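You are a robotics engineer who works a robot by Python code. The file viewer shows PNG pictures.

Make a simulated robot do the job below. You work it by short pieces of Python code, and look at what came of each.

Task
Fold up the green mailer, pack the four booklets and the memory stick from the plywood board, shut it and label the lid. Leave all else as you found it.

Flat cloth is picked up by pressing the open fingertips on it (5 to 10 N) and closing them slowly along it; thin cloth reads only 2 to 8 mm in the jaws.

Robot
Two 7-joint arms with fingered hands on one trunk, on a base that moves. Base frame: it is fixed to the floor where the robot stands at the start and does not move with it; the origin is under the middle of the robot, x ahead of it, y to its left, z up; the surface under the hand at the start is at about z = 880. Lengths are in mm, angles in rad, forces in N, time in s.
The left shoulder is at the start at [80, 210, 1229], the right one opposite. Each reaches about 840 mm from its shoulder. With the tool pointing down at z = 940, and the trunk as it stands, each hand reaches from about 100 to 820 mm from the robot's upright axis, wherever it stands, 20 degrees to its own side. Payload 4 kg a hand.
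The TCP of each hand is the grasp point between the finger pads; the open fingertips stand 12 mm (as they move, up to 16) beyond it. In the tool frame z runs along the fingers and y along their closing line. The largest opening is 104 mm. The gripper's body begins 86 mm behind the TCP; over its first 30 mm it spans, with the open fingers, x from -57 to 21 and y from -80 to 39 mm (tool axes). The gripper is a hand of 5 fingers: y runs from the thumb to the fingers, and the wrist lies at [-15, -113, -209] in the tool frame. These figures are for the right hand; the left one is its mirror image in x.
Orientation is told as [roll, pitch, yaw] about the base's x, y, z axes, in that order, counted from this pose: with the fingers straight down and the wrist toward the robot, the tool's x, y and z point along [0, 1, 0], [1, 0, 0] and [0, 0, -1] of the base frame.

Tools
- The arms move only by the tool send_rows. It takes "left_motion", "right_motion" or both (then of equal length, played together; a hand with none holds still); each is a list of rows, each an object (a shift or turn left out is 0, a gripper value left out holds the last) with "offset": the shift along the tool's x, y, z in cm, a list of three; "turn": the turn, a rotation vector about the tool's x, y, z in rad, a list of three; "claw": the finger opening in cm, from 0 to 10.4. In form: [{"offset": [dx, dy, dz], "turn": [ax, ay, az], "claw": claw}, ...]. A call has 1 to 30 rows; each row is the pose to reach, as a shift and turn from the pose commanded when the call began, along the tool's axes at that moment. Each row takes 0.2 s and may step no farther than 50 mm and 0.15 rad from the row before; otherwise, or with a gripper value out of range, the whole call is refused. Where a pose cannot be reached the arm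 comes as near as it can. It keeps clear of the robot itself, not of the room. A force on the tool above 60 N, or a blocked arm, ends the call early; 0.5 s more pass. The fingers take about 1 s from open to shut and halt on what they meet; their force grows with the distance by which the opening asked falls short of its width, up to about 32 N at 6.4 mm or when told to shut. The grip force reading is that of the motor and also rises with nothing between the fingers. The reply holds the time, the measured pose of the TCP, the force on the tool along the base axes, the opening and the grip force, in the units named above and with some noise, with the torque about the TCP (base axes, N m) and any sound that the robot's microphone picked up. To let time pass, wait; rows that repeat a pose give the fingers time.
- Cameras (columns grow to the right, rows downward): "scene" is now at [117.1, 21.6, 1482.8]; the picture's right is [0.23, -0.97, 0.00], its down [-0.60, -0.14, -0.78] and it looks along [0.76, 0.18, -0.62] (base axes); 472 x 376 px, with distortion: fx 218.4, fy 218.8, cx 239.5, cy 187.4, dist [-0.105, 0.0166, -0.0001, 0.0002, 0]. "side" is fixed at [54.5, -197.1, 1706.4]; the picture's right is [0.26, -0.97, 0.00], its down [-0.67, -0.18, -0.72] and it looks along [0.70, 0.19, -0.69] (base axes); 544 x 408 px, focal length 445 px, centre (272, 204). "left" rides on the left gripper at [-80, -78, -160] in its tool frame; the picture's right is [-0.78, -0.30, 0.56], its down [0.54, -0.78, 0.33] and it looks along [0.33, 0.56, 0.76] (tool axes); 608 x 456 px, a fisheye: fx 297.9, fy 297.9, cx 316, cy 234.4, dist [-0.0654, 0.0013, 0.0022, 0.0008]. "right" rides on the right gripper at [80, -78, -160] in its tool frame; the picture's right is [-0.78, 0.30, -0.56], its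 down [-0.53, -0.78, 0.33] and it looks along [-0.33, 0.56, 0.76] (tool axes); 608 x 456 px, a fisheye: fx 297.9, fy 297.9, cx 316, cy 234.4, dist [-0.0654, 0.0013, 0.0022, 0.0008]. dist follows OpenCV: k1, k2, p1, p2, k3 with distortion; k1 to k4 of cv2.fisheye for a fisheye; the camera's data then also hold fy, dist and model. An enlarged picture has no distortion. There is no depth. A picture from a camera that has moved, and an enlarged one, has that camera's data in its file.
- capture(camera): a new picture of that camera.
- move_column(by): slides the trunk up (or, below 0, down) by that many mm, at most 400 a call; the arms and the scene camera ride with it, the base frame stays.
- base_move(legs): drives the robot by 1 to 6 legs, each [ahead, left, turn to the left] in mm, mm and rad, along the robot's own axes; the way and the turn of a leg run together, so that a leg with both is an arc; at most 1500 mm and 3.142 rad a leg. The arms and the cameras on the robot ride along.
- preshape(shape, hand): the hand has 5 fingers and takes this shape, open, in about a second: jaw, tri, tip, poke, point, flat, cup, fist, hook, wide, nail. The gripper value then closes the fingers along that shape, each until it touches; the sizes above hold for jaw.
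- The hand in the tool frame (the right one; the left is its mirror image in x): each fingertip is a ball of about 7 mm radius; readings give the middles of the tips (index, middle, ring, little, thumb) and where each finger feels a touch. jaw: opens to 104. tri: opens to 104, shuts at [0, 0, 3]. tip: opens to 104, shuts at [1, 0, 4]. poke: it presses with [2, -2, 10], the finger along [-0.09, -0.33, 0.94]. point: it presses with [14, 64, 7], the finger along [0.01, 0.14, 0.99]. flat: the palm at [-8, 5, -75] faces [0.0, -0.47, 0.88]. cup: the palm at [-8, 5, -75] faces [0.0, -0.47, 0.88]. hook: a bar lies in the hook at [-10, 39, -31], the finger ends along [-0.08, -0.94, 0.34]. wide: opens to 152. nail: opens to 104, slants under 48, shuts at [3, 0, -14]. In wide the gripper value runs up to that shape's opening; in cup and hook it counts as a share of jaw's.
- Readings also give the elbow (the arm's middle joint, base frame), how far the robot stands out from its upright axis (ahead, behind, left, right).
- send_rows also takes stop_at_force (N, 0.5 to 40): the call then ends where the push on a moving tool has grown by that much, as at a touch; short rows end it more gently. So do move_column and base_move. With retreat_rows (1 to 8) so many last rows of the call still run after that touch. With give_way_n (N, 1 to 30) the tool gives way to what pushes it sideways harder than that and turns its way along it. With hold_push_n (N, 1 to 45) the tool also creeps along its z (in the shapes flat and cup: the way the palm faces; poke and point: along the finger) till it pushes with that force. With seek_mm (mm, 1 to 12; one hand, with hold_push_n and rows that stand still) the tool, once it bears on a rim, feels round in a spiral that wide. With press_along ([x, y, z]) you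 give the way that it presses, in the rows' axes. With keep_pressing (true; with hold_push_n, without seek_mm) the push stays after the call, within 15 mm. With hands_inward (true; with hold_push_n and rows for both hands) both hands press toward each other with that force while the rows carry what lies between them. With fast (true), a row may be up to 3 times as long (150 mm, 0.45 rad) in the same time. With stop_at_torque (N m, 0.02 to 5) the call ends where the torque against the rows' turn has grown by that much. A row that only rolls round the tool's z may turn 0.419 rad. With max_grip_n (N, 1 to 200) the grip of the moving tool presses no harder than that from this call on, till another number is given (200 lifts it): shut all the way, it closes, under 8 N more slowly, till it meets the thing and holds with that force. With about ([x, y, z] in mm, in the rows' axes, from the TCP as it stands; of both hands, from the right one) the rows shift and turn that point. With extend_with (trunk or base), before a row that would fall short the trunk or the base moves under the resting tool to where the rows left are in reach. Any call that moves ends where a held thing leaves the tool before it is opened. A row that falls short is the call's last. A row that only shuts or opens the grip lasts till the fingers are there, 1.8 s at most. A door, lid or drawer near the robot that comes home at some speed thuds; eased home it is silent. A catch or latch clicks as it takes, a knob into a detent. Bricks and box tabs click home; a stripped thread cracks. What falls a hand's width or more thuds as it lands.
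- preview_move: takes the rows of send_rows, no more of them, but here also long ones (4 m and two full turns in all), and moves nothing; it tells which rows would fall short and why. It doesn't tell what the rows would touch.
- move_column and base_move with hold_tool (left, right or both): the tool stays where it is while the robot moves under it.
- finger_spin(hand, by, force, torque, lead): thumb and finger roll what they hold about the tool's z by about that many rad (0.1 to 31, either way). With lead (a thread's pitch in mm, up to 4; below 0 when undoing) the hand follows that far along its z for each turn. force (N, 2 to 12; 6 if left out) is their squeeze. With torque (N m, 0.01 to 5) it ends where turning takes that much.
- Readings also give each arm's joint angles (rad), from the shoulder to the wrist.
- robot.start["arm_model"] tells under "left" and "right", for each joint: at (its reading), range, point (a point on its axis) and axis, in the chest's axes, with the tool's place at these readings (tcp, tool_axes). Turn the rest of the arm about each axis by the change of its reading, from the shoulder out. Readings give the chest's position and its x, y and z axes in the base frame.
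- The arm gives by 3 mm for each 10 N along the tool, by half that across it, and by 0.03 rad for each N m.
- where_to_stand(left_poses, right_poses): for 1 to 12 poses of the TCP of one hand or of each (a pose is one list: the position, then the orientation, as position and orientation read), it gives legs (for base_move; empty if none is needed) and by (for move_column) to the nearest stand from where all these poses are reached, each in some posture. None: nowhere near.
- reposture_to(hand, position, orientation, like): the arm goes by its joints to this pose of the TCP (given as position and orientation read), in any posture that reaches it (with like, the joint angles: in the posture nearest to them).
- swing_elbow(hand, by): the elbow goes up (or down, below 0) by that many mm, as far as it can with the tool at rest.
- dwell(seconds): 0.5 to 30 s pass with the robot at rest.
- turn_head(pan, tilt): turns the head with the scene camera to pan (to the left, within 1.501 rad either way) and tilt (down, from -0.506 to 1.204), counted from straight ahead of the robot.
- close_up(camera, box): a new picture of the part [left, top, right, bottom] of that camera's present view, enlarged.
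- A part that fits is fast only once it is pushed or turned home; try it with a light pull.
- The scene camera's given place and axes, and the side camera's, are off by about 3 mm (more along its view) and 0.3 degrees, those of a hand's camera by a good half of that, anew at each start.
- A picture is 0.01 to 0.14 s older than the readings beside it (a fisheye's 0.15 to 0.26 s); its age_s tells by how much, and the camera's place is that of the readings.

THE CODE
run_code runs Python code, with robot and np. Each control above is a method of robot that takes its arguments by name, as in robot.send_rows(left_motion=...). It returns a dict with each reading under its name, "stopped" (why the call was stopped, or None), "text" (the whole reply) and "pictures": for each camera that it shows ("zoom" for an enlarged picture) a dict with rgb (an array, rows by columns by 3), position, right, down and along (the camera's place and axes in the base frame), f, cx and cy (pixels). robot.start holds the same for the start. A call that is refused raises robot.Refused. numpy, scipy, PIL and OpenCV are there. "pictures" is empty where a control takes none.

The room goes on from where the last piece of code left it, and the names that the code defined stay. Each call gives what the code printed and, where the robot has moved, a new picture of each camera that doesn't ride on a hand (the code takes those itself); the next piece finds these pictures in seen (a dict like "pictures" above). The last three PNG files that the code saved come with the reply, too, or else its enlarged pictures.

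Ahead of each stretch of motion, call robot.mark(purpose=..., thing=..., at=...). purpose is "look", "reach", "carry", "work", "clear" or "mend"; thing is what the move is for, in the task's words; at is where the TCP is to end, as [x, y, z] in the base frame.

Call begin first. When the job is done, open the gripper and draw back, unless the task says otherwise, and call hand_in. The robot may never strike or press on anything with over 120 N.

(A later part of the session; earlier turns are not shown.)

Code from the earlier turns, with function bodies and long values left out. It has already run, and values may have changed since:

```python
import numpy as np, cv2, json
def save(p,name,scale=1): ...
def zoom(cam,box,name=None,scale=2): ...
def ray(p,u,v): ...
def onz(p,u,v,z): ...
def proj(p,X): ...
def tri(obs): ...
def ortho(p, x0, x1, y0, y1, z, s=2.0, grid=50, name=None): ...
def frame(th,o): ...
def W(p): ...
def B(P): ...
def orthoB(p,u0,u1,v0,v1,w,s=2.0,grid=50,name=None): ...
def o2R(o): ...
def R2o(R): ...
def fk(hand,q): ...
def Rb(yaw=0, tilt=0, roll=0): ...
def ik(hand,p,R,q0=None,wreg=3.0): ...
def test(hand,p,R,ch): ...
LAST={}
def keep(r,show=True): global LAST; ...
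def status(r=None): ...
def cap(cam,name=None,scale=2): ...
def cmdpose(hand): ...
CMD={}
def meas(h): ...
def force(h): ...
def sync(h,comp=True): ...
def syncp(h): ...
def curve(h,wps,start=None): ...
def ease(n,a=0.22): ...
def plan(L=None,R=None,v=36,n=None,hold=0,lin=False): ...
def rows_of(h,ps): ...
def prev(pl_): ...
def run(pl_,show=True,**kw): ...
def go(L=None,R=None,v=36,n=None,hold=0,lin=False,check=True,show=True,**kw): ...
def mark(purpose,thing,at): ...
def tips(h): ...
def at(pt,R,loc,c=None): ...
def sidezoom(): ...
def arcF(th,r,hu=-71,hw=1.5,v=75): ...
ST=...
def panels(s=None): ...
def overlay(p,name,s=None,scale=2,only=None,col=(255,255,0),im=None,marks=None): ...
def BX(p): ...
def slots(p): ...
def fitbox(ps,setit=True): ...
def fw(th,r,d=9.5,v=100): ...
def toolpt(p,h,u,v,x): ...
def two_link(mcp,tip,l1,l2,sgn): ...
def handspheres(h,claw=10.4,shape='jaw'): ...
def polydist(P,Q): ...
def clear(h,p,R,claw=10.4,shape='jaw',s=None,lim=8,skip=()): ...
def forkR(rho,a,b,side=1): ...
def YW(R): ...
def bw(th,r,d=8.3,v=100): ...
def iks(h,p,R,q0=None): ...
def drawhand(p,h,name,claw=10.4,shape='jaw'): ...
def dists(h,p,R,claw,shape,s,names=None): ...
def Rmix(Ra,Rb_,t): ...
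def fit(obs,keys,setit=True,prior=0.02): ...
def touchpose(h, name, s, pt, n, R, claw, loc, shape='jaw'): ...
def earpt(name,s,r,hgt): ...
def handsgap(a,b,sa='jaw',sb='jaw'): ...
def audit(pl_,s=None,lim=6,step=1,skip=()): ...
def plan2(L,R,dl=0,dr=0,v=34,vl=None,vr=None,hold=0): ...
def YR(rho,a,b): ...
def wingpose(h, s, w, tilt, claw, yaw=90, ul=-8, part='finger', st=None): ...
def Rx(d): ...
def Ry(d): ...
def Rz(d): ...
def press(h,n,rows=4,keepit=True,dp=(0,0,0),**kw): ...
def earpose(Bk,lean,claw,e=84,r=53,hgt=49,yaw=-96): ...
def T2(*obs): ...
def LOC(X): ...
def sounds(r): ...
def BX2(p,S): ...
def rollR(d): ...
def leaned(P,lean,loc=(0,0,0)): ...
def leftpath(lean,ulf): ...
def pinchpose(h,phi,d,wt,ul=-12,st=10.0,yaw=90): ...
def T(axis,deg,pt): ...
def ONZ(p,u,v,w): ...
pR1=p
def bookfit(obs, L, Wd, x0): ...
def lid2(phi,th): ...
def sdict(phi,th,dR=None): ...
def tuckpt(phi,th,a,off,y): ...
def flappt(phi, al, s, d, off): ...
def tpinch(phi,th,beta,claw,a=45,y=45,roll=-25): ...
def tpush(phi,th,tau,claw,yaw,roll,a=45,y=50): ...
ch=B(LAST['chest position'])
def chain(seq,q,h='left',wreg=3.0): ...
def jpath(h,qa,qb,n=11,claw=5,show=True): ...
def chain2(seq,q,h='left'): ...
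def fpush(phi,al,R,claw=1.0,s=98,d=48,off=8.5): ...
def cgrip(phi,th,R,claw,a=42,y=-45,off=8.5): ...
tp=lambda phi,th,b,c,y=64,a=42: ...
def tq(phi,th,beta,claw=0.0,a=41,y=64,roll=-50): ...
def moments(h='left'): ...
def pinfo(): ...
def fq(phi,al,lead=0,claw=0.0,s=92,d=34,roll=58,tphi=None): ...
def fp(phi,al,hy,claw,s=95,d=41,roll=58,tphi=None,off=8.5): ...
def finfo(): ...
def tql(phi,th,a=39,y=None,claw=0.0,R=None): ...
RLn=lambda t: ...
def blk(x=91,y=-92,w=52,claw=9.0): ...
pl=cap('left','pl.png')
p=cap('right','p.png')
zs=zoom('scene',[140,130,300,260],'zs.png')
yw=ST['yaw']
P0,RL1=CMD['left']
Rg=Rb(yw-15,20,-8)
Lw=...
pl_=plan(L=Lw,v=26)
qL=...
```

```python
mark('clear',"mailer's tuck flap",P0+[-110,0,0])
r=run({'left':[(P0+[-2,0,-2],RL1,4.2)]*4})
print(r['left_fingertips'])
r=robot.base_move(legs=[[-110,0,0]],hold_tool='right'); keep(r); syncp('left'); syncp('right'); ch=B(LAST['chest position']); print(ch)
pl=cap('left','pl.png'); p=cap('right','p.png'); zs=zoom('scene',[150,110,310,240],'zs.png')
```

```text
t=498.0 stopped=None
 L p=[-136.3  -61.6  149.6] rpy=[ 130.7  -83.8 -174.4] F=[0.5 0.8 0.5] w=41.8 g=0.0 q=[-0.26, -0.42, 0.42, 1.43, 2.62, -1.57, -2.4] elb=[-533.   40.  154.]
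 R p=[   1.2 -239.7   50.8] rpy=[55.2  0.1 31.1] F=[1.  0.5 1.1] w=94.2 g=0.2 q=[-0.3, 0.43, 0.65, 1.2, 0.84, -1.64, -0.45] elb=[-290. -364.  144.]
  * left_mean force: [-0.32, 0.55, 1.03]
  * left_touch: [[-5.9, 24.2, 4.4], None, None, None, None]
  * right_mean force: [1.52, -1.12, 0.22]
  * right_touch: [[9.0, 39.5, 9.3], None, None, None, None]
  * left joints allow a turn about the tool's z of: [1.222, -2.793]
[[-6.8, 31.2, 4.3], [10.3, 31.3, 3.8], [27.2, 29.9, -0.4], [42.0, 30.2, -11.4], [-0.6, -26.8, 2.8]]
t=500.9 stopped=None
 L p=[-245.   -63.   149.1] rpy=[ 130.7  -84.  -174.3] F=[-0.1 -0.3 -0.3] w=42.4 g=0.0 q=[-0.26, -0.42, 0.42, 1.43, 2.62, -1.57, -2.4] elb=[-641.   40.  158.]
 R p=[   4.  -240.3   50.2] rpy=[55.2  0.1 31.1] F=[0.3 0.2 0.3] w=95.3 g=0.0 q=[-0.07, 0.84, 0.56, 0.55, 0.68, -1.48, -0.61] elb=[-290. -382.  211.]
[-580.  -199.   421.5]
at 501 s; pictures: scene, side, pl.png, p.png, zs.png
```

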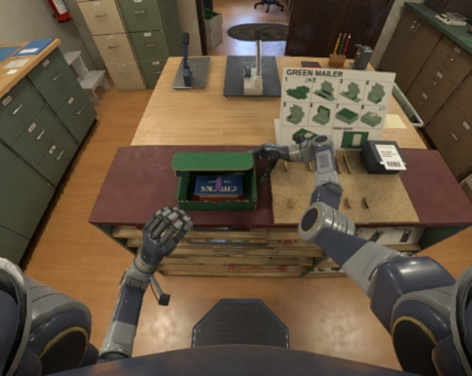

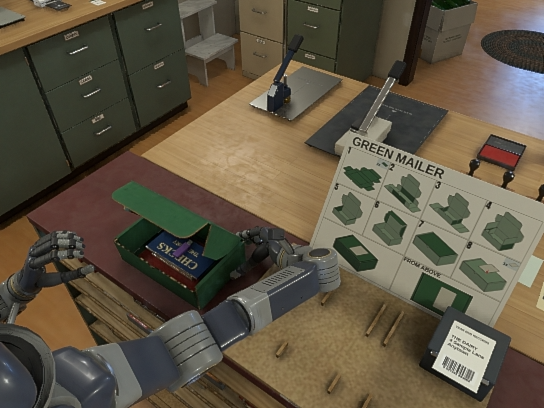

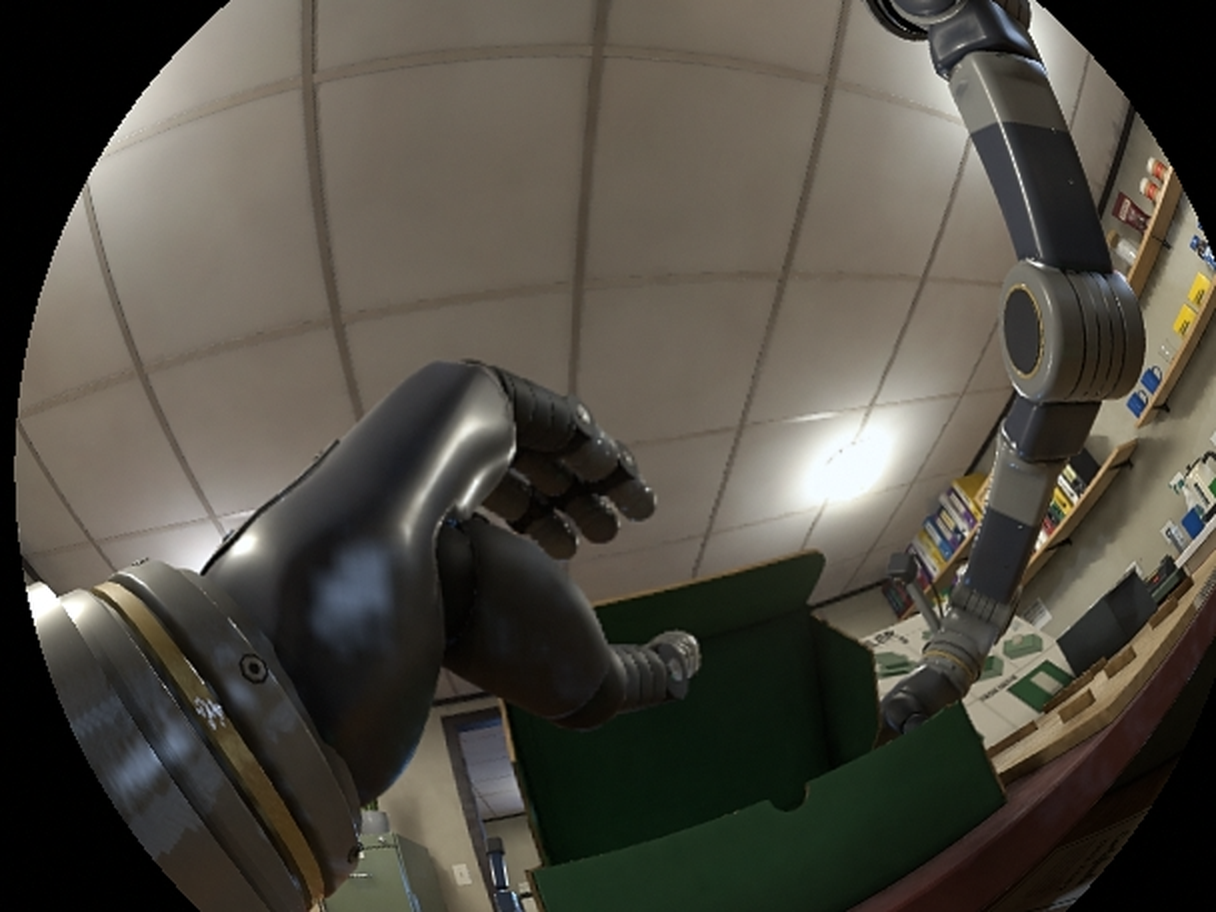

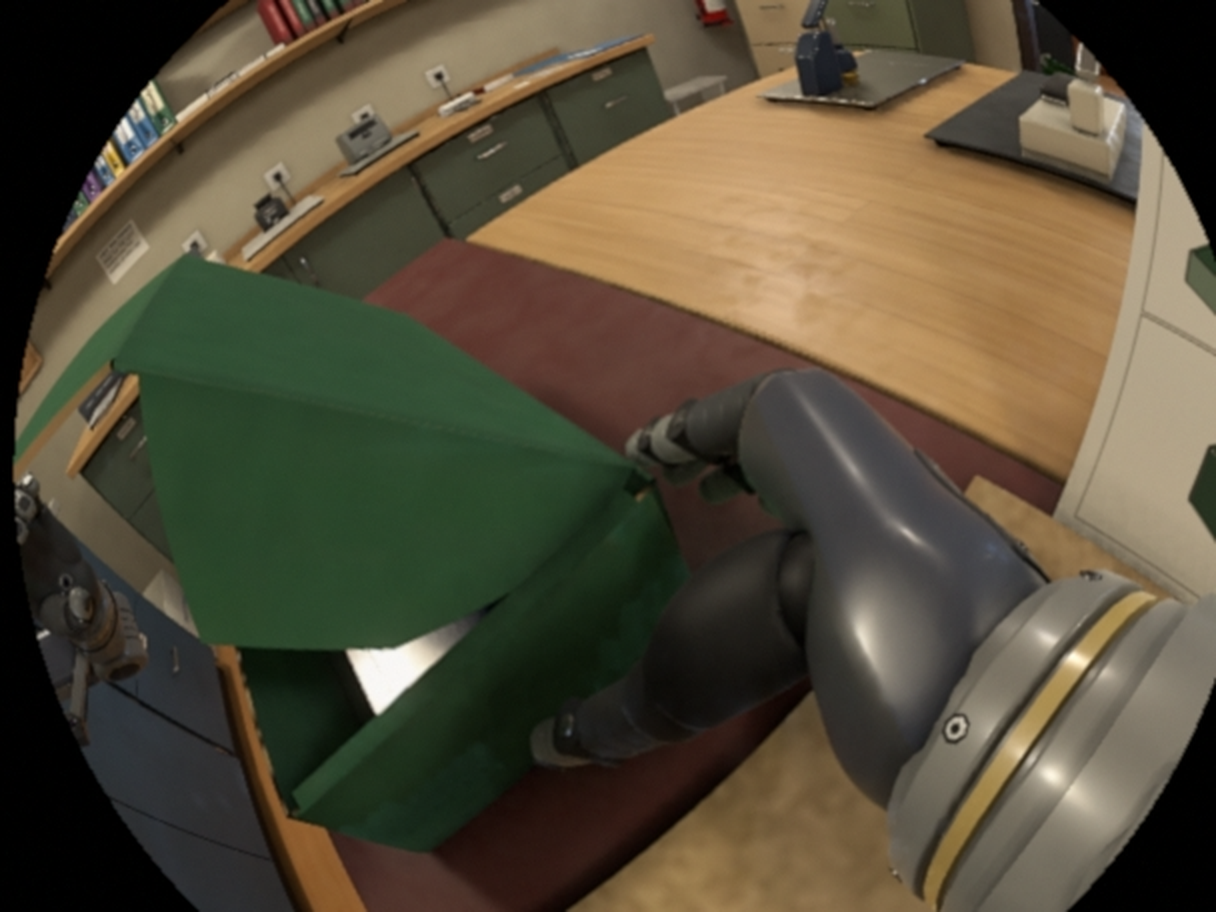

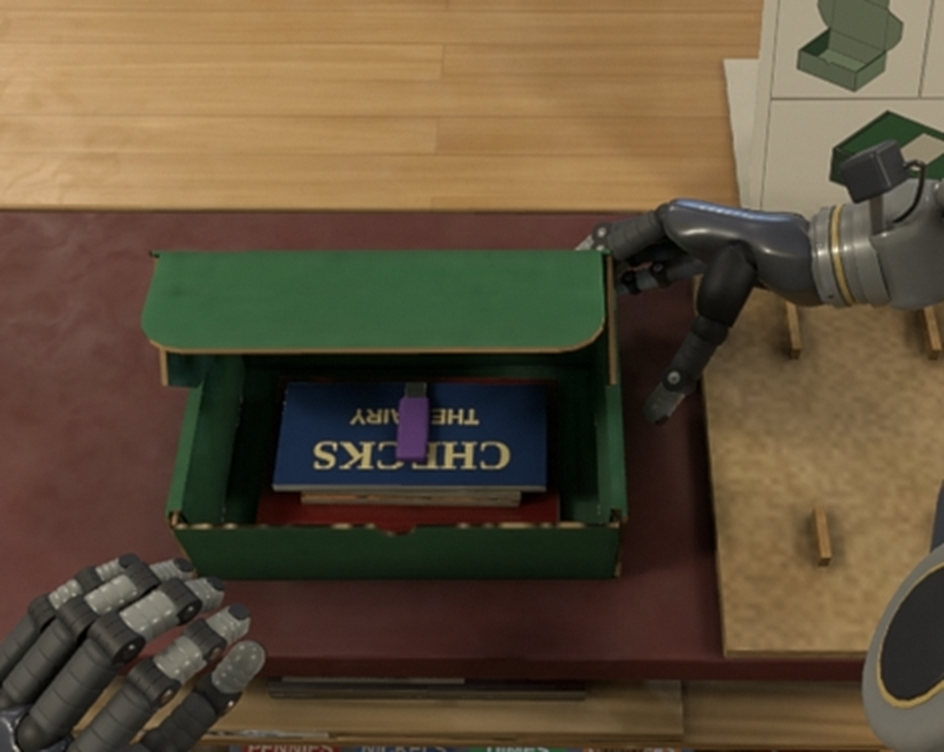

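```python
ST.update(lid=40,tuck=48,yaw=0)
fit([(p,'lid',1,113,362),(p,'lid',2,185,255),(p,'dR',4,206,643),(p,'dR',3,390,647),(p,'F',0,428,851),(p,'F',1,292,815),(pl,'F',1,962,702),(pl,'F',0,1005,803),(pl,'F',5,535,870),(pl,'dR',4,874,655),(pl,'lid',1,810,606),(zs,'lid',1,611,253),(zs,'lid',2,151,253),(zs,'F',0,617,576),(zs,'F',1,622,525),(zs,'F',5,174,527),(zs,'F',6,199,578),(pl,'tuck',3,806,550),(zs,'tuck',3,565,350),(zs,'tuck',4,185,350)],['u','v','yaw','lid','tuck','F','Bk','dR'])
print(180-ST['Bk']-ST['lid']); overlay(zs,'a.png'); overlay(p,'b.png');
Pm,Rm=meas('right'); print([np.round(LOC(Pm+Rm@np.array(t))) for t in LAST['right_fingertips']], clear('right',Pm,Rm,10,lim=12))
```

```text
{'u': -55.5, 'v': -122.5, 'yaw': 0.7, 'lid': 36.9, 'tuck': 48.1, 'F': 85.4, 'Bk': 87.9, 'dR': 88.1} err [1.1 2.7 0.8 0.5 0.6 2.3 1.2 1.5 3.3 0.4 1.8 2.5 2.  4.  2.5 1.7 2.1 3.5 3.8 1.8]
55.21402300869527
[array([101., -84.,  52.]), array([108., -93.,  38.]), array([ 114., -103.,   29.]), array([ 125., -125.,   25.]), array([   8., -146.,   49.])]
at 501 s; pictures: a.png, b.png
```

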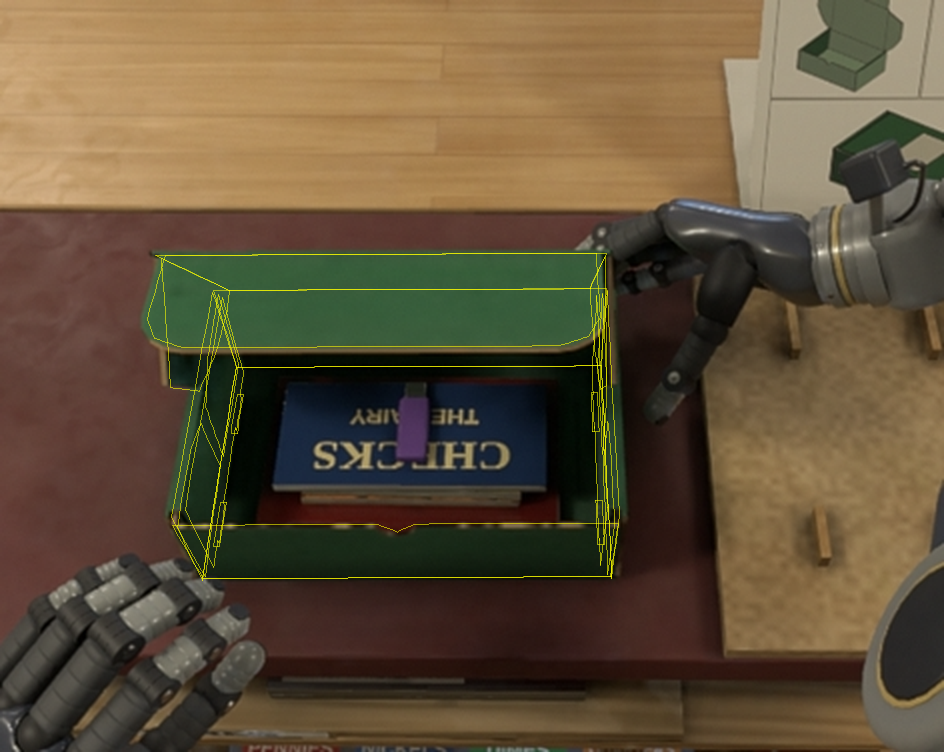

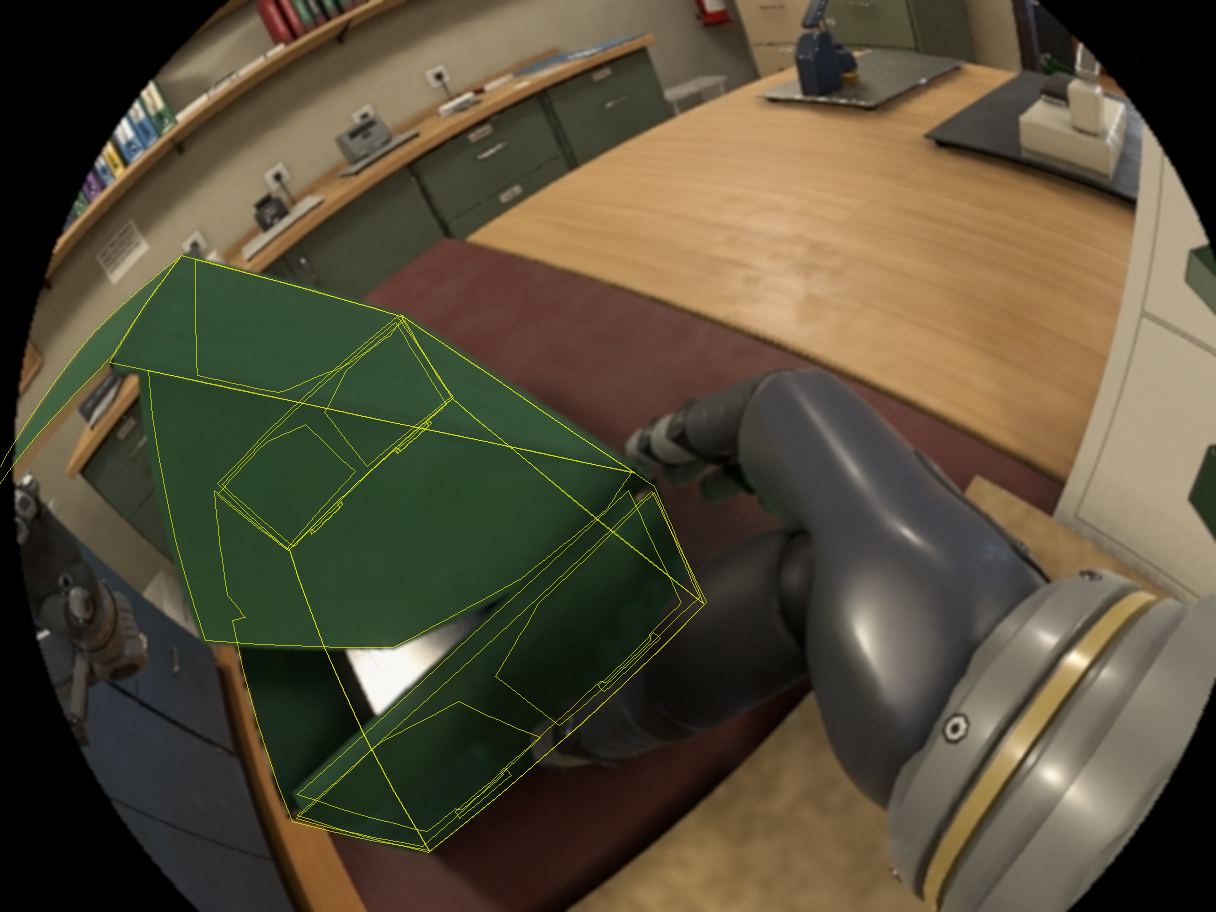

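```python
yw=ST['yaw']
def cg(phi,th,tau,claw=6.0,a=44,y=-55,off=9.0,yaw=-10,roll=-8):
    R=Rb(ST['yaw']+yaw,tau,roll); return (tuckpt(phi,th,a,off,y)-R@np.array([0,-8-claw*5,3]),R,claw)
def fingergap(ps,phi):
    N,P,Rr=handspheres('left',ps[2],'jaw'); P=ps[0]+P@ps[1].T; Q=panels(sdict(phi,100,90))['lid']
    d=polydist(P,Q)-Rr-1.5; H,el,nl,C,et,nt=lid2(phi,0); L_=np.array([LOC(x) for x in P]); sg=(L_[:,[0,2]]-H)@nl-Rr-1.5
    ids=[i for i,n in enumerate(N) if n[0] in 'imrl' and n[1]=='T']; return {N[i]:round(float(sg[i]),1) for i in ids}
qL=np.array(LAST['left_joint angles']); P0,RL1=CMD['left']
seq=[(55,48,12),(46,66,14),(38,86,17),(31,100,22),(27,105,27),(22,105,32),(17,101,33)]
Lw=[(BX((-175,45,185)),Rmix(RL1,cg(55,48,12)[1],0.35),5.0),(BX((-115,-5,245)),Rmix(RL1,cg(55,48,12)[1],0.75),5.8),cg(55,48,12,off=34),cg(55,48,12,off=13)]
Rblk=CMD['right'][1]; Pb=CMD['right'][0]+[-10.5,3,0]
pl_=plan(L=Lw,R=[(Pb,Rblk,10.0)],v=34)
for a_ in pl_['left']:
    qL,e,_=ik('left',a_[0]-ch,a_[1],qL); print(np.round(LOC(a_[0])),np.round(qL,2).tolist(),round(e,1),clear('left',*a_,lim=12))
for phi,th,tau in seq:
    a_=cg(phi,th,tau); qL,e,_=ik('left',a_[0]-ch,a_[1],qL)
    print(phi,th,np.round(LOC(a_[0])),np.round(qL,2).tolist(),fingergap(a_,phi),'gap',round(handsgap(a_,(Pb,Rblk,10.))),clear('left',*a_,s=sdict(phi,th,90),lim=10,skip=('lid',)))
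print(clear('right',Pb,Rblk,10,lim=12)); print(prev(pl_))
print(prev(plan(L=Lw+[cg(*s_) for s_ in seq],v=45)))
```

```text
[-188.   63.  151.] [-0.26, -0.44, 0.42, 1.46, 2.61, -1.53, -2.38] 0.0 
[-188.   62.  154.] [-0.25, -0.48, 0.4, 1.53, 2.61, -1.45, -2.36] 0.0 
[-186.   60.  158.] [-0.24, -0.54, 0.38, 1.62, 2.59, -1.35, -2.34] 0.0 
[-184.   57.  165.] [-0.22, -0.61, 0.36, 1.74, 2.57, -1.2, -2.29] 0.0 
[-181.   52.  173.] [-0.22, -0.67, 0.34, 1.86, 2.52, -1.04, -2.23] 0.0 
[-177.   48.  181.] [-0.25, -0.73, 0.33, 1.99, 2.47, -0.86, -2.16] 0.0 
[-172.   42.  190.] [-0.3, -0.77, 0.33, 2.11, 2.39, -0.66, -2.06] 0.0 
[-166.   35.  202.] [-0.46, -0.81, 0.36, 2.24, 2.3, -0.4, -1.92] 0.0 
[-156.   27.  215.] [-0.86, -0.87, 0.5, 2.35, 2.37, 0.01, -1.85] 0.1 
[-145.   17.  228.] [-1.25, -0.91, 0.71, 2.44, 2.64, 0.4, -1.94] 0.1 
[-132.    7.  239.] [-1.65, -0.99, 0.98, 2.47, 2.86, 0.76, -1.89] 0.1 
[-116.   -4.  245.] [-1.87, -1.05, 1.07, 2.45, 2.86, 0.94, -1.75] 8.4 
[-90. -19. 247.] [-1.23, 0.23, 0.76, 2.35, 2.86, 1.38, -3.0] 11.2 
[-52. -40. 249.] [-0.81, 0.46, 0.37, 2.14, 2.86, 1.56, -3.0] 7.8 
[-22. -55. 250.] [-0.71, 0.61, 0.3, 1.96, 2.86, 1.63, -3.0] 5.4 
[-10. -61. 251.] [-0.69, 0.66, 0.29, 1.89, 2.86, 1.64, -3.0] 4.5 
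[-10. -61. 242.] [-0.7, 0.64, 0.31, 1.89, 2.86, 1.62, -3.0] 4.5 
[-12. -61. 230.] [-0.73, 0.6, 0.34, 1.89, 2.86, 1.58, -3.0] 4.4 t2:tuck=3 tT:tuck=4
55 48 [-13. -61. 226.] [-0.74, 0.59, 0.35, 1.89, 2.86, 1.57, -3.0] {'iT': 32.4, 'mT': 33.7, 'rT': 37.2, 'lT': 43.0} gap 132 t2:tuck=-0 tT:tuck=0
46 66 [-33. -61. 191.] [-0.92, 0.43, 0.52, 1.97, 2.86, 1.43, -3.0] {'iT': 18.7, 'mT': 19.4, 'rT': 22.8, 'lT': 29.4} gap 132 t2:tuck=-0 tT:tuck=0
38 86 [-40. -61. 157.] [-1.2, 0.32, 0.81, 1.98, 2.86, 1.23, -3.0] {'iT': 8.8, 'mT': 8.9, 'rT': 12.1, 'lT': 19.1} gap 113 t2:tuck=-0 tT:tuck=0
31 100 [-40. -61. 133.] [-1.6, 0.26, 1.22, 1.96, 2.86, 1.0, -3.0] {'iT': 5.8, 'mT': 5.6, 'rT': 8.5, 'lT': 15.5} gap 102 t2:tuck=-0 tT:tuck=0
27 105 [-40. -60. 124.] [-1.61, 0.01, 1.12, 1.95, 2.86, 0.86, -2.73] {'iT': 6.8, 'mT': 6.4, 'rT': 9.2, 'lT': 15.8} gap 98 t2:tuck=-0 tT:tuck=-0
22 105 [-44. -60. 113.] [-1.59, -0.15, 0.98, 1.93, 2.74, 0.73, -2.46] {'iT': 7.0, 'mT': 6.4, 'rT': 8.9, 'lT': 15.3} gap 92 t2:tuck=-0 tT:tuck=-0 t2:F=10 tT:F=10
17 101 [-48. -60. 101.] [-1.56, -0.21, 0.9, 1.91, 2.65, 0.69, -2.33] {'iT': 3.9, 'mT': 2.9, 'rT': 5.2, 'lT': 12.0} gap 85 t2:F=-2 tT:F=-2 t2:tuck=-0 tT:tuck=-0
iT:B=4 i3:B=5 i2:B=8 i2:lid=9 i1:B=9 i1:lid=9 mT:B=10 i1:dR=10 m3:B=10
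preview: left hand would fall short: row 12, 13, 14, 15, 16, 17, 18 (row 12: joint 1, 2, 5 at its end (1 is at the shoulder); short by 14.0 mm and 0.07 rad; another posture of the arm reaches the last pose; with extend_with the robot looks for a place from which the rows are in reach)
False
preview: left hand would fall short: row 12, 13, 14, 15, 16, 17, 18, 19, 20 (row 12: joint 1, 2, 5 at its end (1 is at the shoulder); short by 17.0 mm and 0.087 rad; another posture of the arm reaches the last pose; with extend_with the robot looks for a place from which the rows are in reach)
False
at 501 s; pictures: scene, side
```

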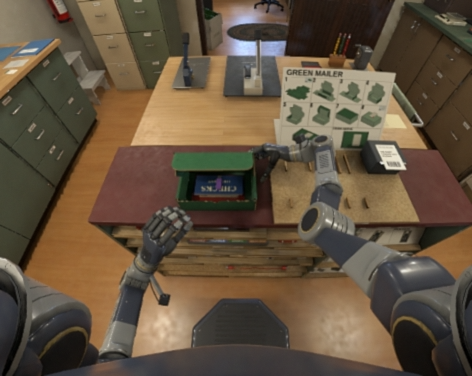

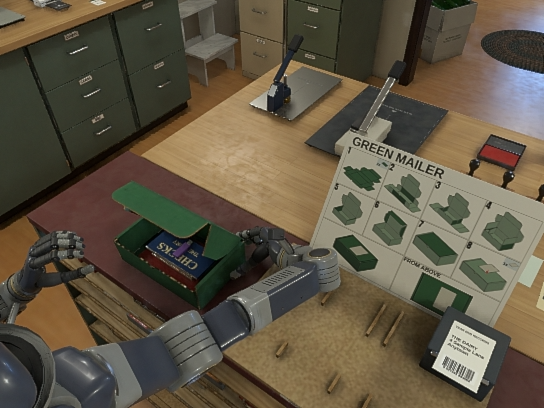

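```python
def trial(Lw,verbose=True):
    pl_=plan(L=Lw,v=34); qL=np.array(LAST['left_joint angles'])
    for a_ in pl_['left']:
        qL,e,_=ik('left',a_[0]-ch,a_[1],qL)
        if verbose: print(np.round(LOC(a_[0])),np.round(qL,2).tolist(),round(e,1),clear('left',*a_,lim=12))
    return qL,prev(pl_)
Lw=[(BX((-160,55,178)),Rb(0,72,-55),5.0),(BX((-120,35,228)),Rb(0,42,-55),5.6),(BX((-62,-15,256)),Rb(-5,20,-35),6.0),cg(55,48,12,off=28,roll=-12),cg(55,48,12,off=13,roll=-12)]
qL,ok=trial(Lw)
for phi,th,tau in seq:
    a_=cg(phi,th,tau,roll=-12); qL,e,_=ik('left',a_[0]-ch,a_[1],qL); print(phi,th,np.round(qL,2).tolist(),fingergap(a_,phi))
```

```text
[-186.   63.  151.] [-0.28, -0.42, 0.44, 1.44, 2.61, -1.55, -2.35] 0.0 
[-183.   63.  153.] [-0.29, -0.42, 0.46, 1.47, 2.59, -1.51, -2.28] 0.0 
[-179.   62.  157.] [-0.32, -0.43, 0.49, 1.51, 2.57, -1.47, -2.19] 0.0 
[-174.   60.  163.] [-0.35, -0.43, 0.53, 1.56, 2.53, -1.4, -2.07] 0.0 
[-167.   58.  170.] [-0.39, -0.45, 0.56, 1.62, 2.49, -1.31, -1.93] 0.0 
[-160.   55.  178.] [-0.42, -0.47, 0.59, 1.7, 2.45, -1.2, -1.8] 0.0 
[-152.   52.  188.] [-0.45, -0.5, 0.61, 1.8, 2.4, -1.06, -1.65] 0.0 
[-144.   48.  200.] [-0.52, -0.52, 0.65, 1.89, 2.33, -0.92, -1.48] 0.0 
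[-136.   44.  211.] [-0.62, -0.55, 0.72, 1.98, 2.22, -0.78, -1.26] 0.0 
[-127.   39.  222.] [-0.78, -0.57, 0.83, 2.05, 2.09, -0.65, -1.0] 0.0 
[-116.   33.  231.] [-1.0, -0.63, 0.97, 2.1, 1.92, -0.52, -0.69] 0.0 
[-104.   23.  239.] [-1.17, -0.59, 1.13, 2.16, 1.47, -0.56, -0.18] 0.1 
[-91.  11. 248.] [-1.41, -0.47, 1.39, 2.21, 1.07, -0.78, 0.22] 0.1 
[-77.  -2. 254.] [-1.8, -0.55, 1.68, 2.21, 0.83, -0.92, 0.55] 0.1 
[-63. -14. 256.] [-1.87, -0.82, 1.57, 2.21, 0.71, -0.79, 0.86] 13.0 
[-46. -29. 255.] [-1.87, -0.68, 1.57, 2.2, 0.6, -0.84, 0.75] 32.7 
[-28. -45. 253.] [-1.87, -0.29, 1.57, 2.21, 0.32, -0.94, 0.48] 51.3 
[-16. -55. 250.] [-1.01, 0.79, 0.87, 1.95, -0.27, -1.58, -0.2] 0.1 
[-11. -60. 247.] [-1.0, 0.8, 0.83, 1.91, -0.32, -1.57, -0.19] 0.0 
[-10. -61. 241.] [-1.01, 0.79, 0.84, 1.9, -0.32, -1.55, -0.19] 0.0 
[-12. -61. 230.] [-1.03, 0.75, 0.86, 1.9, -0.3, -1.52, -0.18] 0.0 t2:tuck=3 tT:tuck=4
preview: every row is in reach
55 48 [-1.03, 0.74, 0.86, 1.9, -0.29, -1.51, -0.18] {'iT': 32.6, 'mT': 33.4, 'rT': 36.4, 'lT': 41.8}
46 66 [-1.15, 0.54, 0.94, 1.98, -0.2, -1.4, -0.1] {'iT': 19.0, 'mT': 19.0, 'rT': 21.8, 'lT': 27.8}
38 86 [-1.26, 0.34, 0.99, 1.99, -0.11, -1.22, 0.01] {'iT': 9.0, 'mT': 8.4, 'rT': 10.9, 'lT': 17.3}
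31 100 [-1.34, 0.14, 0.99, 1.97, -0.07, -1.0, 0.16] {'iT': 6.1, 'mT': 5.1, 'rT': 7.3, 'lT': 13.7}
27 105 [-1.38, -0.01, 0.94, 1.95, -0.11, -0.82, 0.33] {'iT': 7.1, 'mT': 6.0, 'rT': 8.0, 'lT': 14.0}
22 105 [-1.37, -0.15, 0.83, 1.93, -0.25, -0.65, 0.56] {'iT': 7.2, 'mT': 5.9, 'rT': 7.7, 'lT': 13.5}
17 101 [-1.34, -0.19, 0.77, 1.91, -0.33, -0.59, 0.68] {'iT': 4.2, 'mT': 2.4, 'rT': 3.9, 'lT': 10.0}
at 501 s; pictures: scene, side
```

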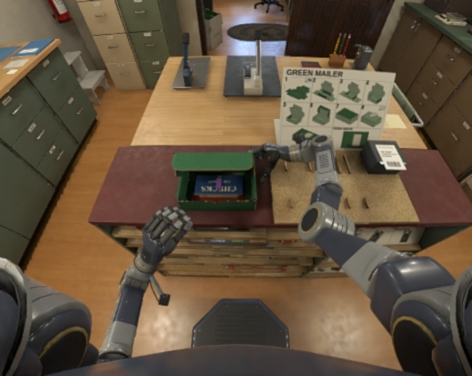

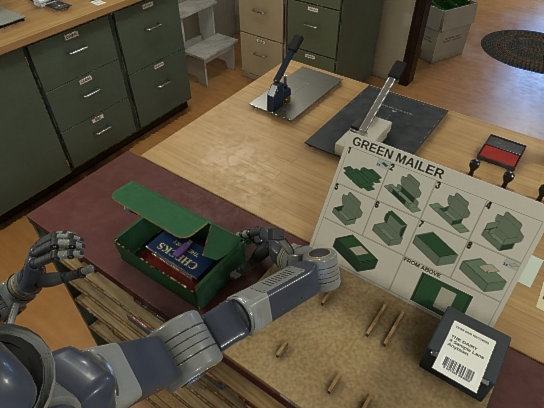

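```python
for Lw in ([(BX((-150,66,200)),Rb(0,80,-48),4.4),(BX((-85,55,258)),Rb(0,62,-45),5.0),(BX((-35,0,268)),Rb(-4,36,-36),5.8),cg(55,48,12,off=28,roll=-12),cg(55,48,12,off=13,roll=-12)],
  [(BX((-145,45,195)),Rb(0,76,-45),4.4),(BX((-95,10,250)),Rb(0,55,-40),5.0),(BX((-45,-35,262)),Rb(-4,30,-30),5.8),cg(55,48,12,off=26,roll=-12),cg(55,48,12,off=13,roll=-12)]):
    trial(Lw); print()
```

```text
[-185.   64.  154.] [-0.27, -0.42, 0.44, 1.46, 2.61, -1.53, -2.34] 0.0 
[-179.   65.  164.] [-0.29, -0.43, 0.46, 1.51, 2.6, -1.47, -2.26] 0.0 
[-170.   66.  176.] [-0.3, -0.45, 0.49, 1.59, 2.57, -1.38, -2.15] 0.0 
[-156.   66.  193.] [-0.33, -0.45, 0.53, 1.69, 2.53, -1.25, -2.01] 0.0 
[-137.   65.  214.] [-0.38, -0.45, 0.58, 1.81, 2.45, -1.08, -1.84] 0.0 
[-113.   62.  239.] [-0.47, -0.42, 0.66, 1.92, 2.31, -0.89, -1.61] 0.0 
[-90.  57. 256.] [-0.59, -0.37, 0.77, 2.0, 2.09, -0.74, -1.32] 0.0 
[-74.  50. 261.] [-0.7, -0.31, 0.87, 2.06, 1.8, -0.67, -1.0] 0.0 
[-61.  38. 264.] [-0.73, -0.19, 0.91, 2.1, 1.42, -0.73, -0.63] 0.0 
[-49.  23. 267.] [-0.74, -0.04, 0.92, 2.13, 1.09, -0.89, -0.37] 0.0 
[-40.   8. 268.] [-0.74, 0.12, 0.89, 2.14, 0.84, -1.06, -0.22] 0.0 
[-32.  -5. 268.] [-0.74, 0.25, 0.85, 2.14, 0.63, -1.19, -0.13] 0.0 
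[-26. -20. 267.] [-0.74, 0.39, 0.77, 2.12, 0.4, -1.34, -0.07] 0.0 
[-19. -35. 264.] [-0.74, 0.52, 0.67, 2.07, 0.16, -1.47, -0.03] 0.0 
[-14. -48. 259.] [-0.75, 0.62, 0.58, 1.99, -0.03, -1.57, -0.01] 0.0 
[-11. -57. 253.] [-0.76, 0.67, 0.53, 1.93, -0.14, -1.61, -0.0] 0.0 
[-10. -60. 248.] [-0.76, 0.68, 0.51, 1.9, -0.17, -1.62, 0.0] 0.0 
[-11. -61. 241.] [-0.77, 0.66, 0.51, 1.9, -0.17, -1.6, 0.01] 0.0 
[-12. -61. 230.] [-0.78, 0.62, 0.52, 1.9, -0.16, -1.57, 0.02] 0.0 t2:tuck=3 tT:tuck=4
preview: every row is in reach

[-184.   62.  153.] [-0.27, -0.43, 0.43, 1.46, 2.61, -1.52, -2.36] 0.0 
[-177.   60.  160.] [-0.27, -0.44, 0.42, 1.52, 2.61, -1.44, -2.3] 0.0 
[-168.   56.  170.] [-0.28, -0.47, 0.42, 1.6, 2.59, -1.32, -2.22] 0.0 
[-155.   50.  184.] [-0.3, -0.49, 0.42, 1.71, 2.56, -1.16, -2.12] 0.0 
[-141.   43.  199.] [-0.34, -0.51, 0.43, 1.83, 2.5, -0.98, -1.98] 0.0 
[-126.   33.  219.] [-0.42, -0.52, 0.46, 1.96, 2.41, -0.75, -1.82] 0.0 
[-111.   22.  237.] [-0.59, -0.52, 0.54, 2.08, 2.26, -0.49, -1.6] 0.0 
[-96.  11. 249.] [-1.05, -0.61, 0.78, 2.17, 2.23, -0.12, -1.41] 0.1 
[-83.  -0. 254.] [-1.49, -0.8, 0.99, 2.22, 2.47, 0.23, -1.42] 0.1 
[-70. -12. 258.] [-1.78, -0.97, 1.15, 2.24, 2.74, 0.49, -1.44] 0.0 
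[-58. -23. 261.] [-1.87, -0.99, 1.21, 2.23, 2.86, 0.56, -1.48] 9.3 
[-47. -33. 262.] [-1.87, -0.92, 1.21, 2.22, 2.86, 0.59, -1.54] 22.8 
[-36. -42. 261.] [-1.21, 0.52, 0.87, 2.16, 2.86, 1.33, -3.0] 16.4 
[-24. -51. 258.] [-0.96, 0.58, 0.62, 2.05, 2.86, 1.48, -3.0] 11.7 
[-15. -57. 253.] [-0.82, 0.63, 0.46, 1.96, 2.86, 1.58, -3.0] 8.6 
[-11. -60. 247.] [-0.77, 0.65, 0.4, 1.91, 2.86, 1.61, -3.0] 7.3 
[-11. -61. 241.] [-0.77, 0.64, 0.41, 1.9, 2.86, 1.6, -3.0] 7.0 
[-12. -61. 230.] [-0.8, 0.61, 0.44, 1.9, 2.86, 1.56, -3.0] 7.0 t2:tuck=3 tT:tuck=4
preview: every row is in reach
at 501 s; pictures: scene, side
```

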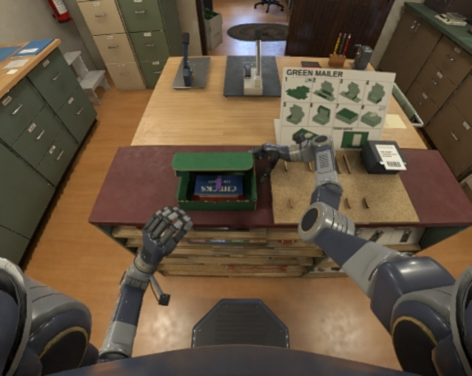

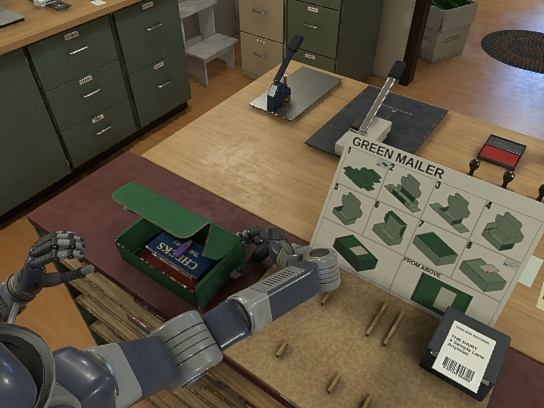

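```python
Lw=[(BX((-150,66,200)),Rb(0,80,-48),4.4),(BX((-85,55,258)),Rb(0,62,-45),5.0),(BX((-35,0,268)),Rb(-4,36,-36),5.8),cg(55,48,12,off=28,roll=-12),cg(55,48,12,off=13,roll=-12)]
Pb=CMD['right'][0]+[-13.5,3,0]
pl_=plan(L=Lw,R=[(Pb,Rblk,10.0)],v=34); ok=prev(pl_); assert ok
mark('reach',"mailer's tuck flap",Lw[-1][0])
r=run(pl_); print(r['left_fingertips'])
pl=cap('left','pl.png'); p=cap('right','p.png')
```

```text
preview: every row is in reach
t=505.8 stopped=None
 L p=[ -68.2 -186.4  230.5] rpy=[-12.1 -12.1  -9.4] F=[ 0.6 -0.8  0.1] w=58.0 g=0.0 q=[-0.96, 0.69, 0.73, 1.92, -0.25, -1.55, -0.09] elb=[-411. -143.  183.]
 R p=[ -12.4 -238.4   52.3] rpy=[55.2  0.1 31.1] F=[-0.   0.9  0.2] w=93.4 g=0.1 q=[-0.12, 0.78, 0.57, 0.69, 0.7, -1.52, -0.57] elb=[-307. -371.  198.]
  * left joints allow a turn about the tool's z of: [3.665, -3.316]
  * right joints allow a turn about the tool's z of: [1.92, -0.349]
[[-6.3, 35.5, 2.8], [11.5, 36.7, 4.2], [26.7, 37.0, 0.4], [41.8, 40.1, -12.2], [-0.6, -38.3, 2.6]]
at 508 s; pictures: scene, side, pl.png, p.png
```

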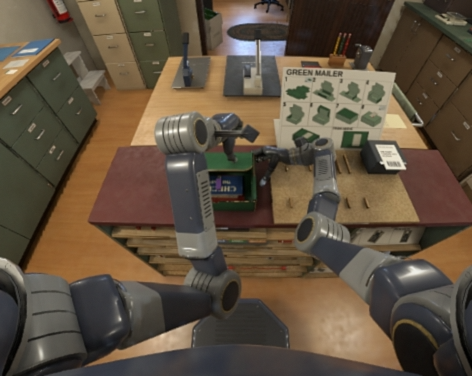

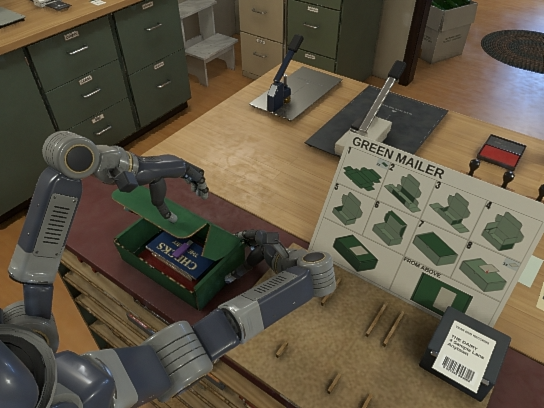

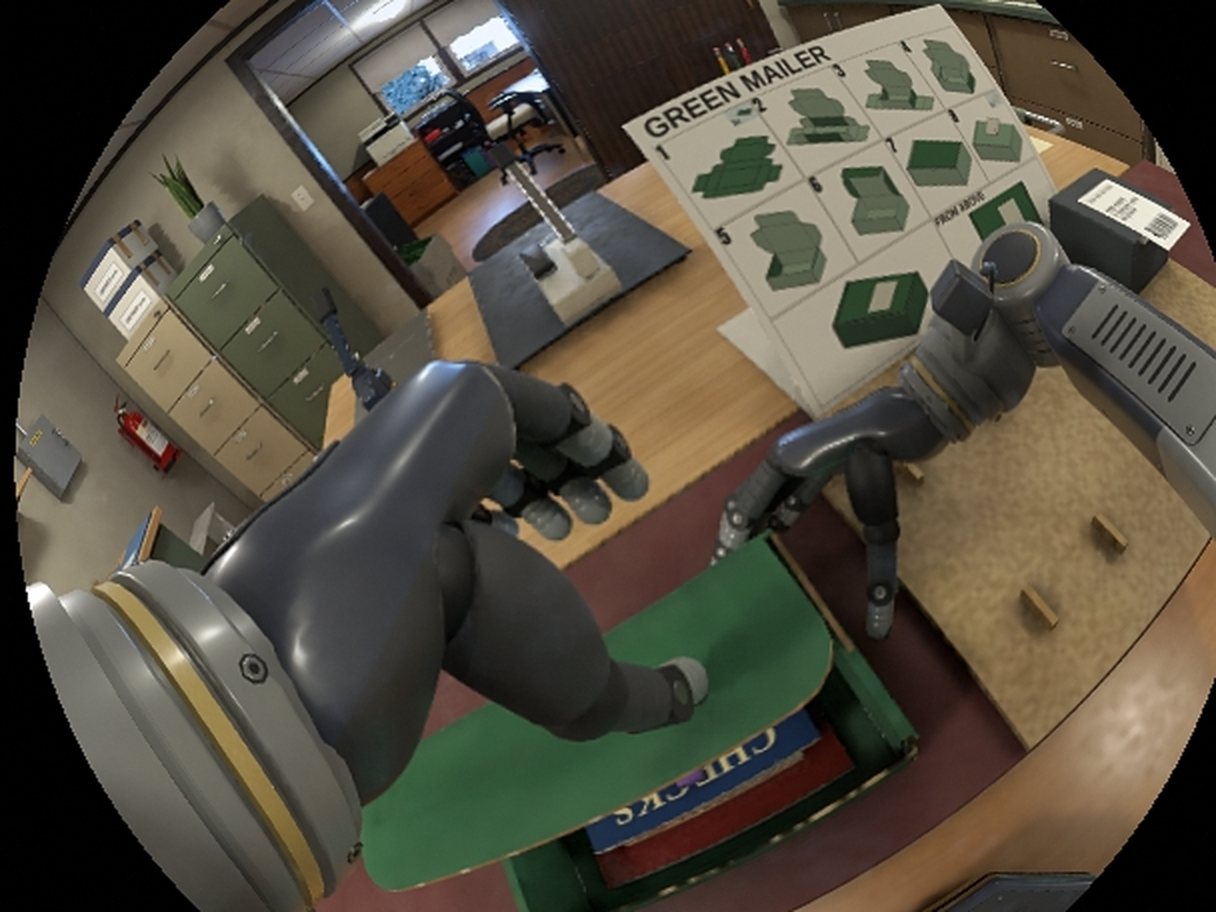

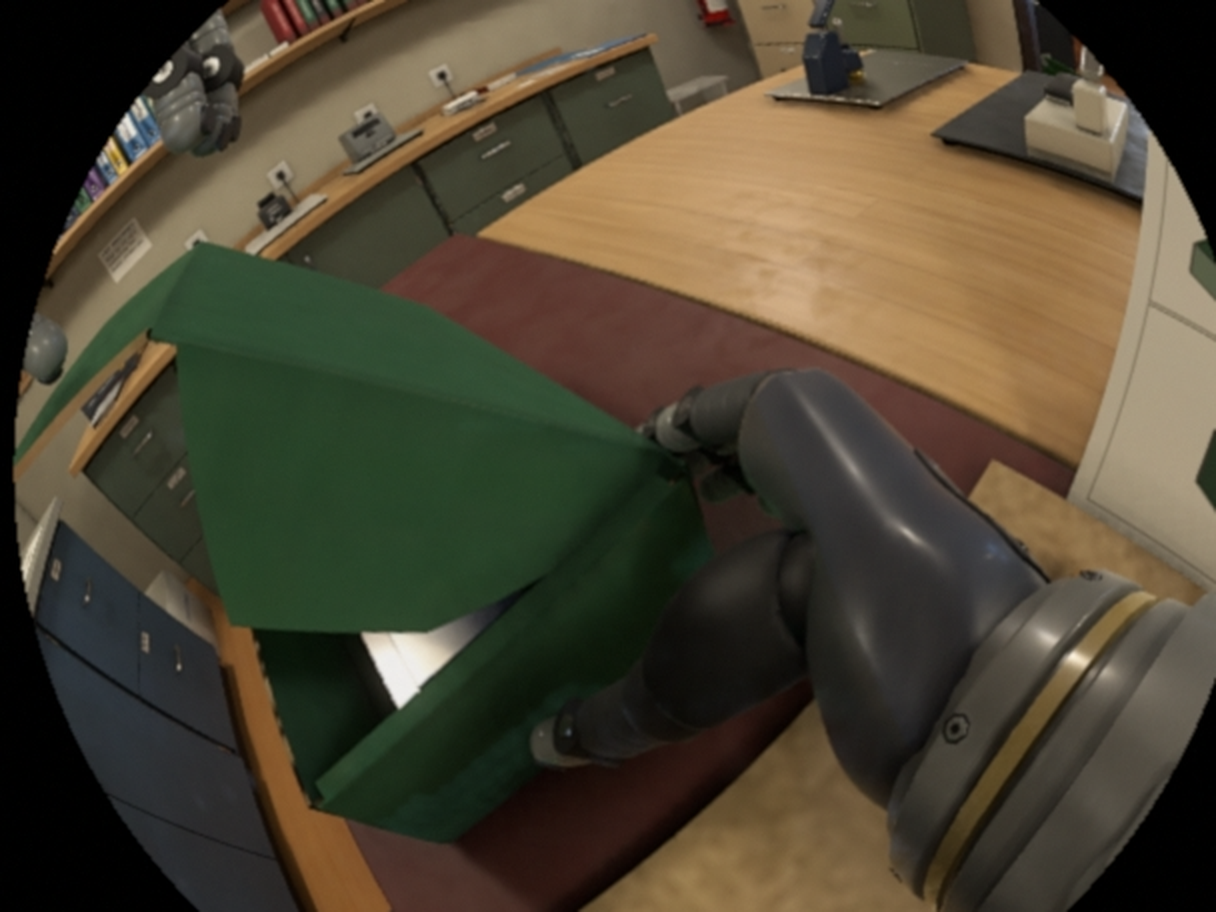

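```python
cgs=lambda phi,th,tau,a: cg(phi,th,tau,a=a,roll=-12,off=8.5)
Lw=[cgs(54,51,12,47),cgs(47,68,13,45),cgs(39,86,15,42),cgs(32,103,16,40)]
print([fingergap(cgs(*s_),s_[0]) for s_ in ((39,86,15,42),(32,103,16,40),(27,106,21,40),(22,105,26,39),(17,101,31,38))])
pl_=plan(L=Lw,n=10,hold=2); ok=prev(pl_); assert ok
mark('work',"mailer's tuck flap and lid",cgs(17,101,31,38)[0])
r=run(pl_); print(r['left_fingertips'],r['left_moment'])
pl=cap('left','pl.png'); p=cap('right','p.png'); zz=zoom('side',[100,170,280,310],'zz.png')
```

```text
[{'iT': 10.2, 'mT': 9.6, 'rT': 12.1, 'lT': 18.7}, {'iT': 5.9, 'mT': 4.7, 'rT': 7.0, 'lT': 14.0}, {'iT': 6.2, 'mT': 4.8, 'rT': 6.8, 'lT': 13.6}, {'iT': 7.3, 'mT': 5.7, 'rT': 7.5, 'lT': 14.0}, {'iT': 8.4, 'mT': 6.6, 'rT': 8.1, 'lT': 14.4}]
preview: every row is in reach
t=513.0 stopped=None
 L p=[ -92.1 -185.7  135.9] rpy=[-12.2 -15.6  -9.3] F=[-4.7  0.5  2.5] w=60.9 g=0.1 q=[-1.13, 0.27, 0.82, 1.94, -0.08, -1.18, 0.1] elb=[-488.  -56.  126.]
 R p=[ -10.4 -238.2   51.7] rpy=[55.2  0.1 31.1] F=[2.3 0.4 0.6] w=93.4 g=0.0 q=[-0.12, 0.78, 0.57, 0.68, 0.7, -1.52, -0.57] elb=[-307. -376.  197.]
  * left_mean force: [-4.15, 1.8, 2.64]
  * left_touch: [None, None, None, None, [1.2, -35.0, 6.9]]
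  * right_mean force: [1.52, -0.42, -0.06]
  * right_touch: [[8.6, 53.3, 4.9], None, None, None, None]
  * left joints allow a turn about the tool's z of: [3.84, -3.491]
[[-6.3, 35.5, 2.8], [11.5, 36.7, 4.2], [26.7, 37.0, 0.4], [41.8, 40.1, -12.2], [0.1, -38.4, 2.9]] [0.02, 0.13, 0.03]
at 516 s; pictures: scene, side, pl.png, p.png, zz.png
```

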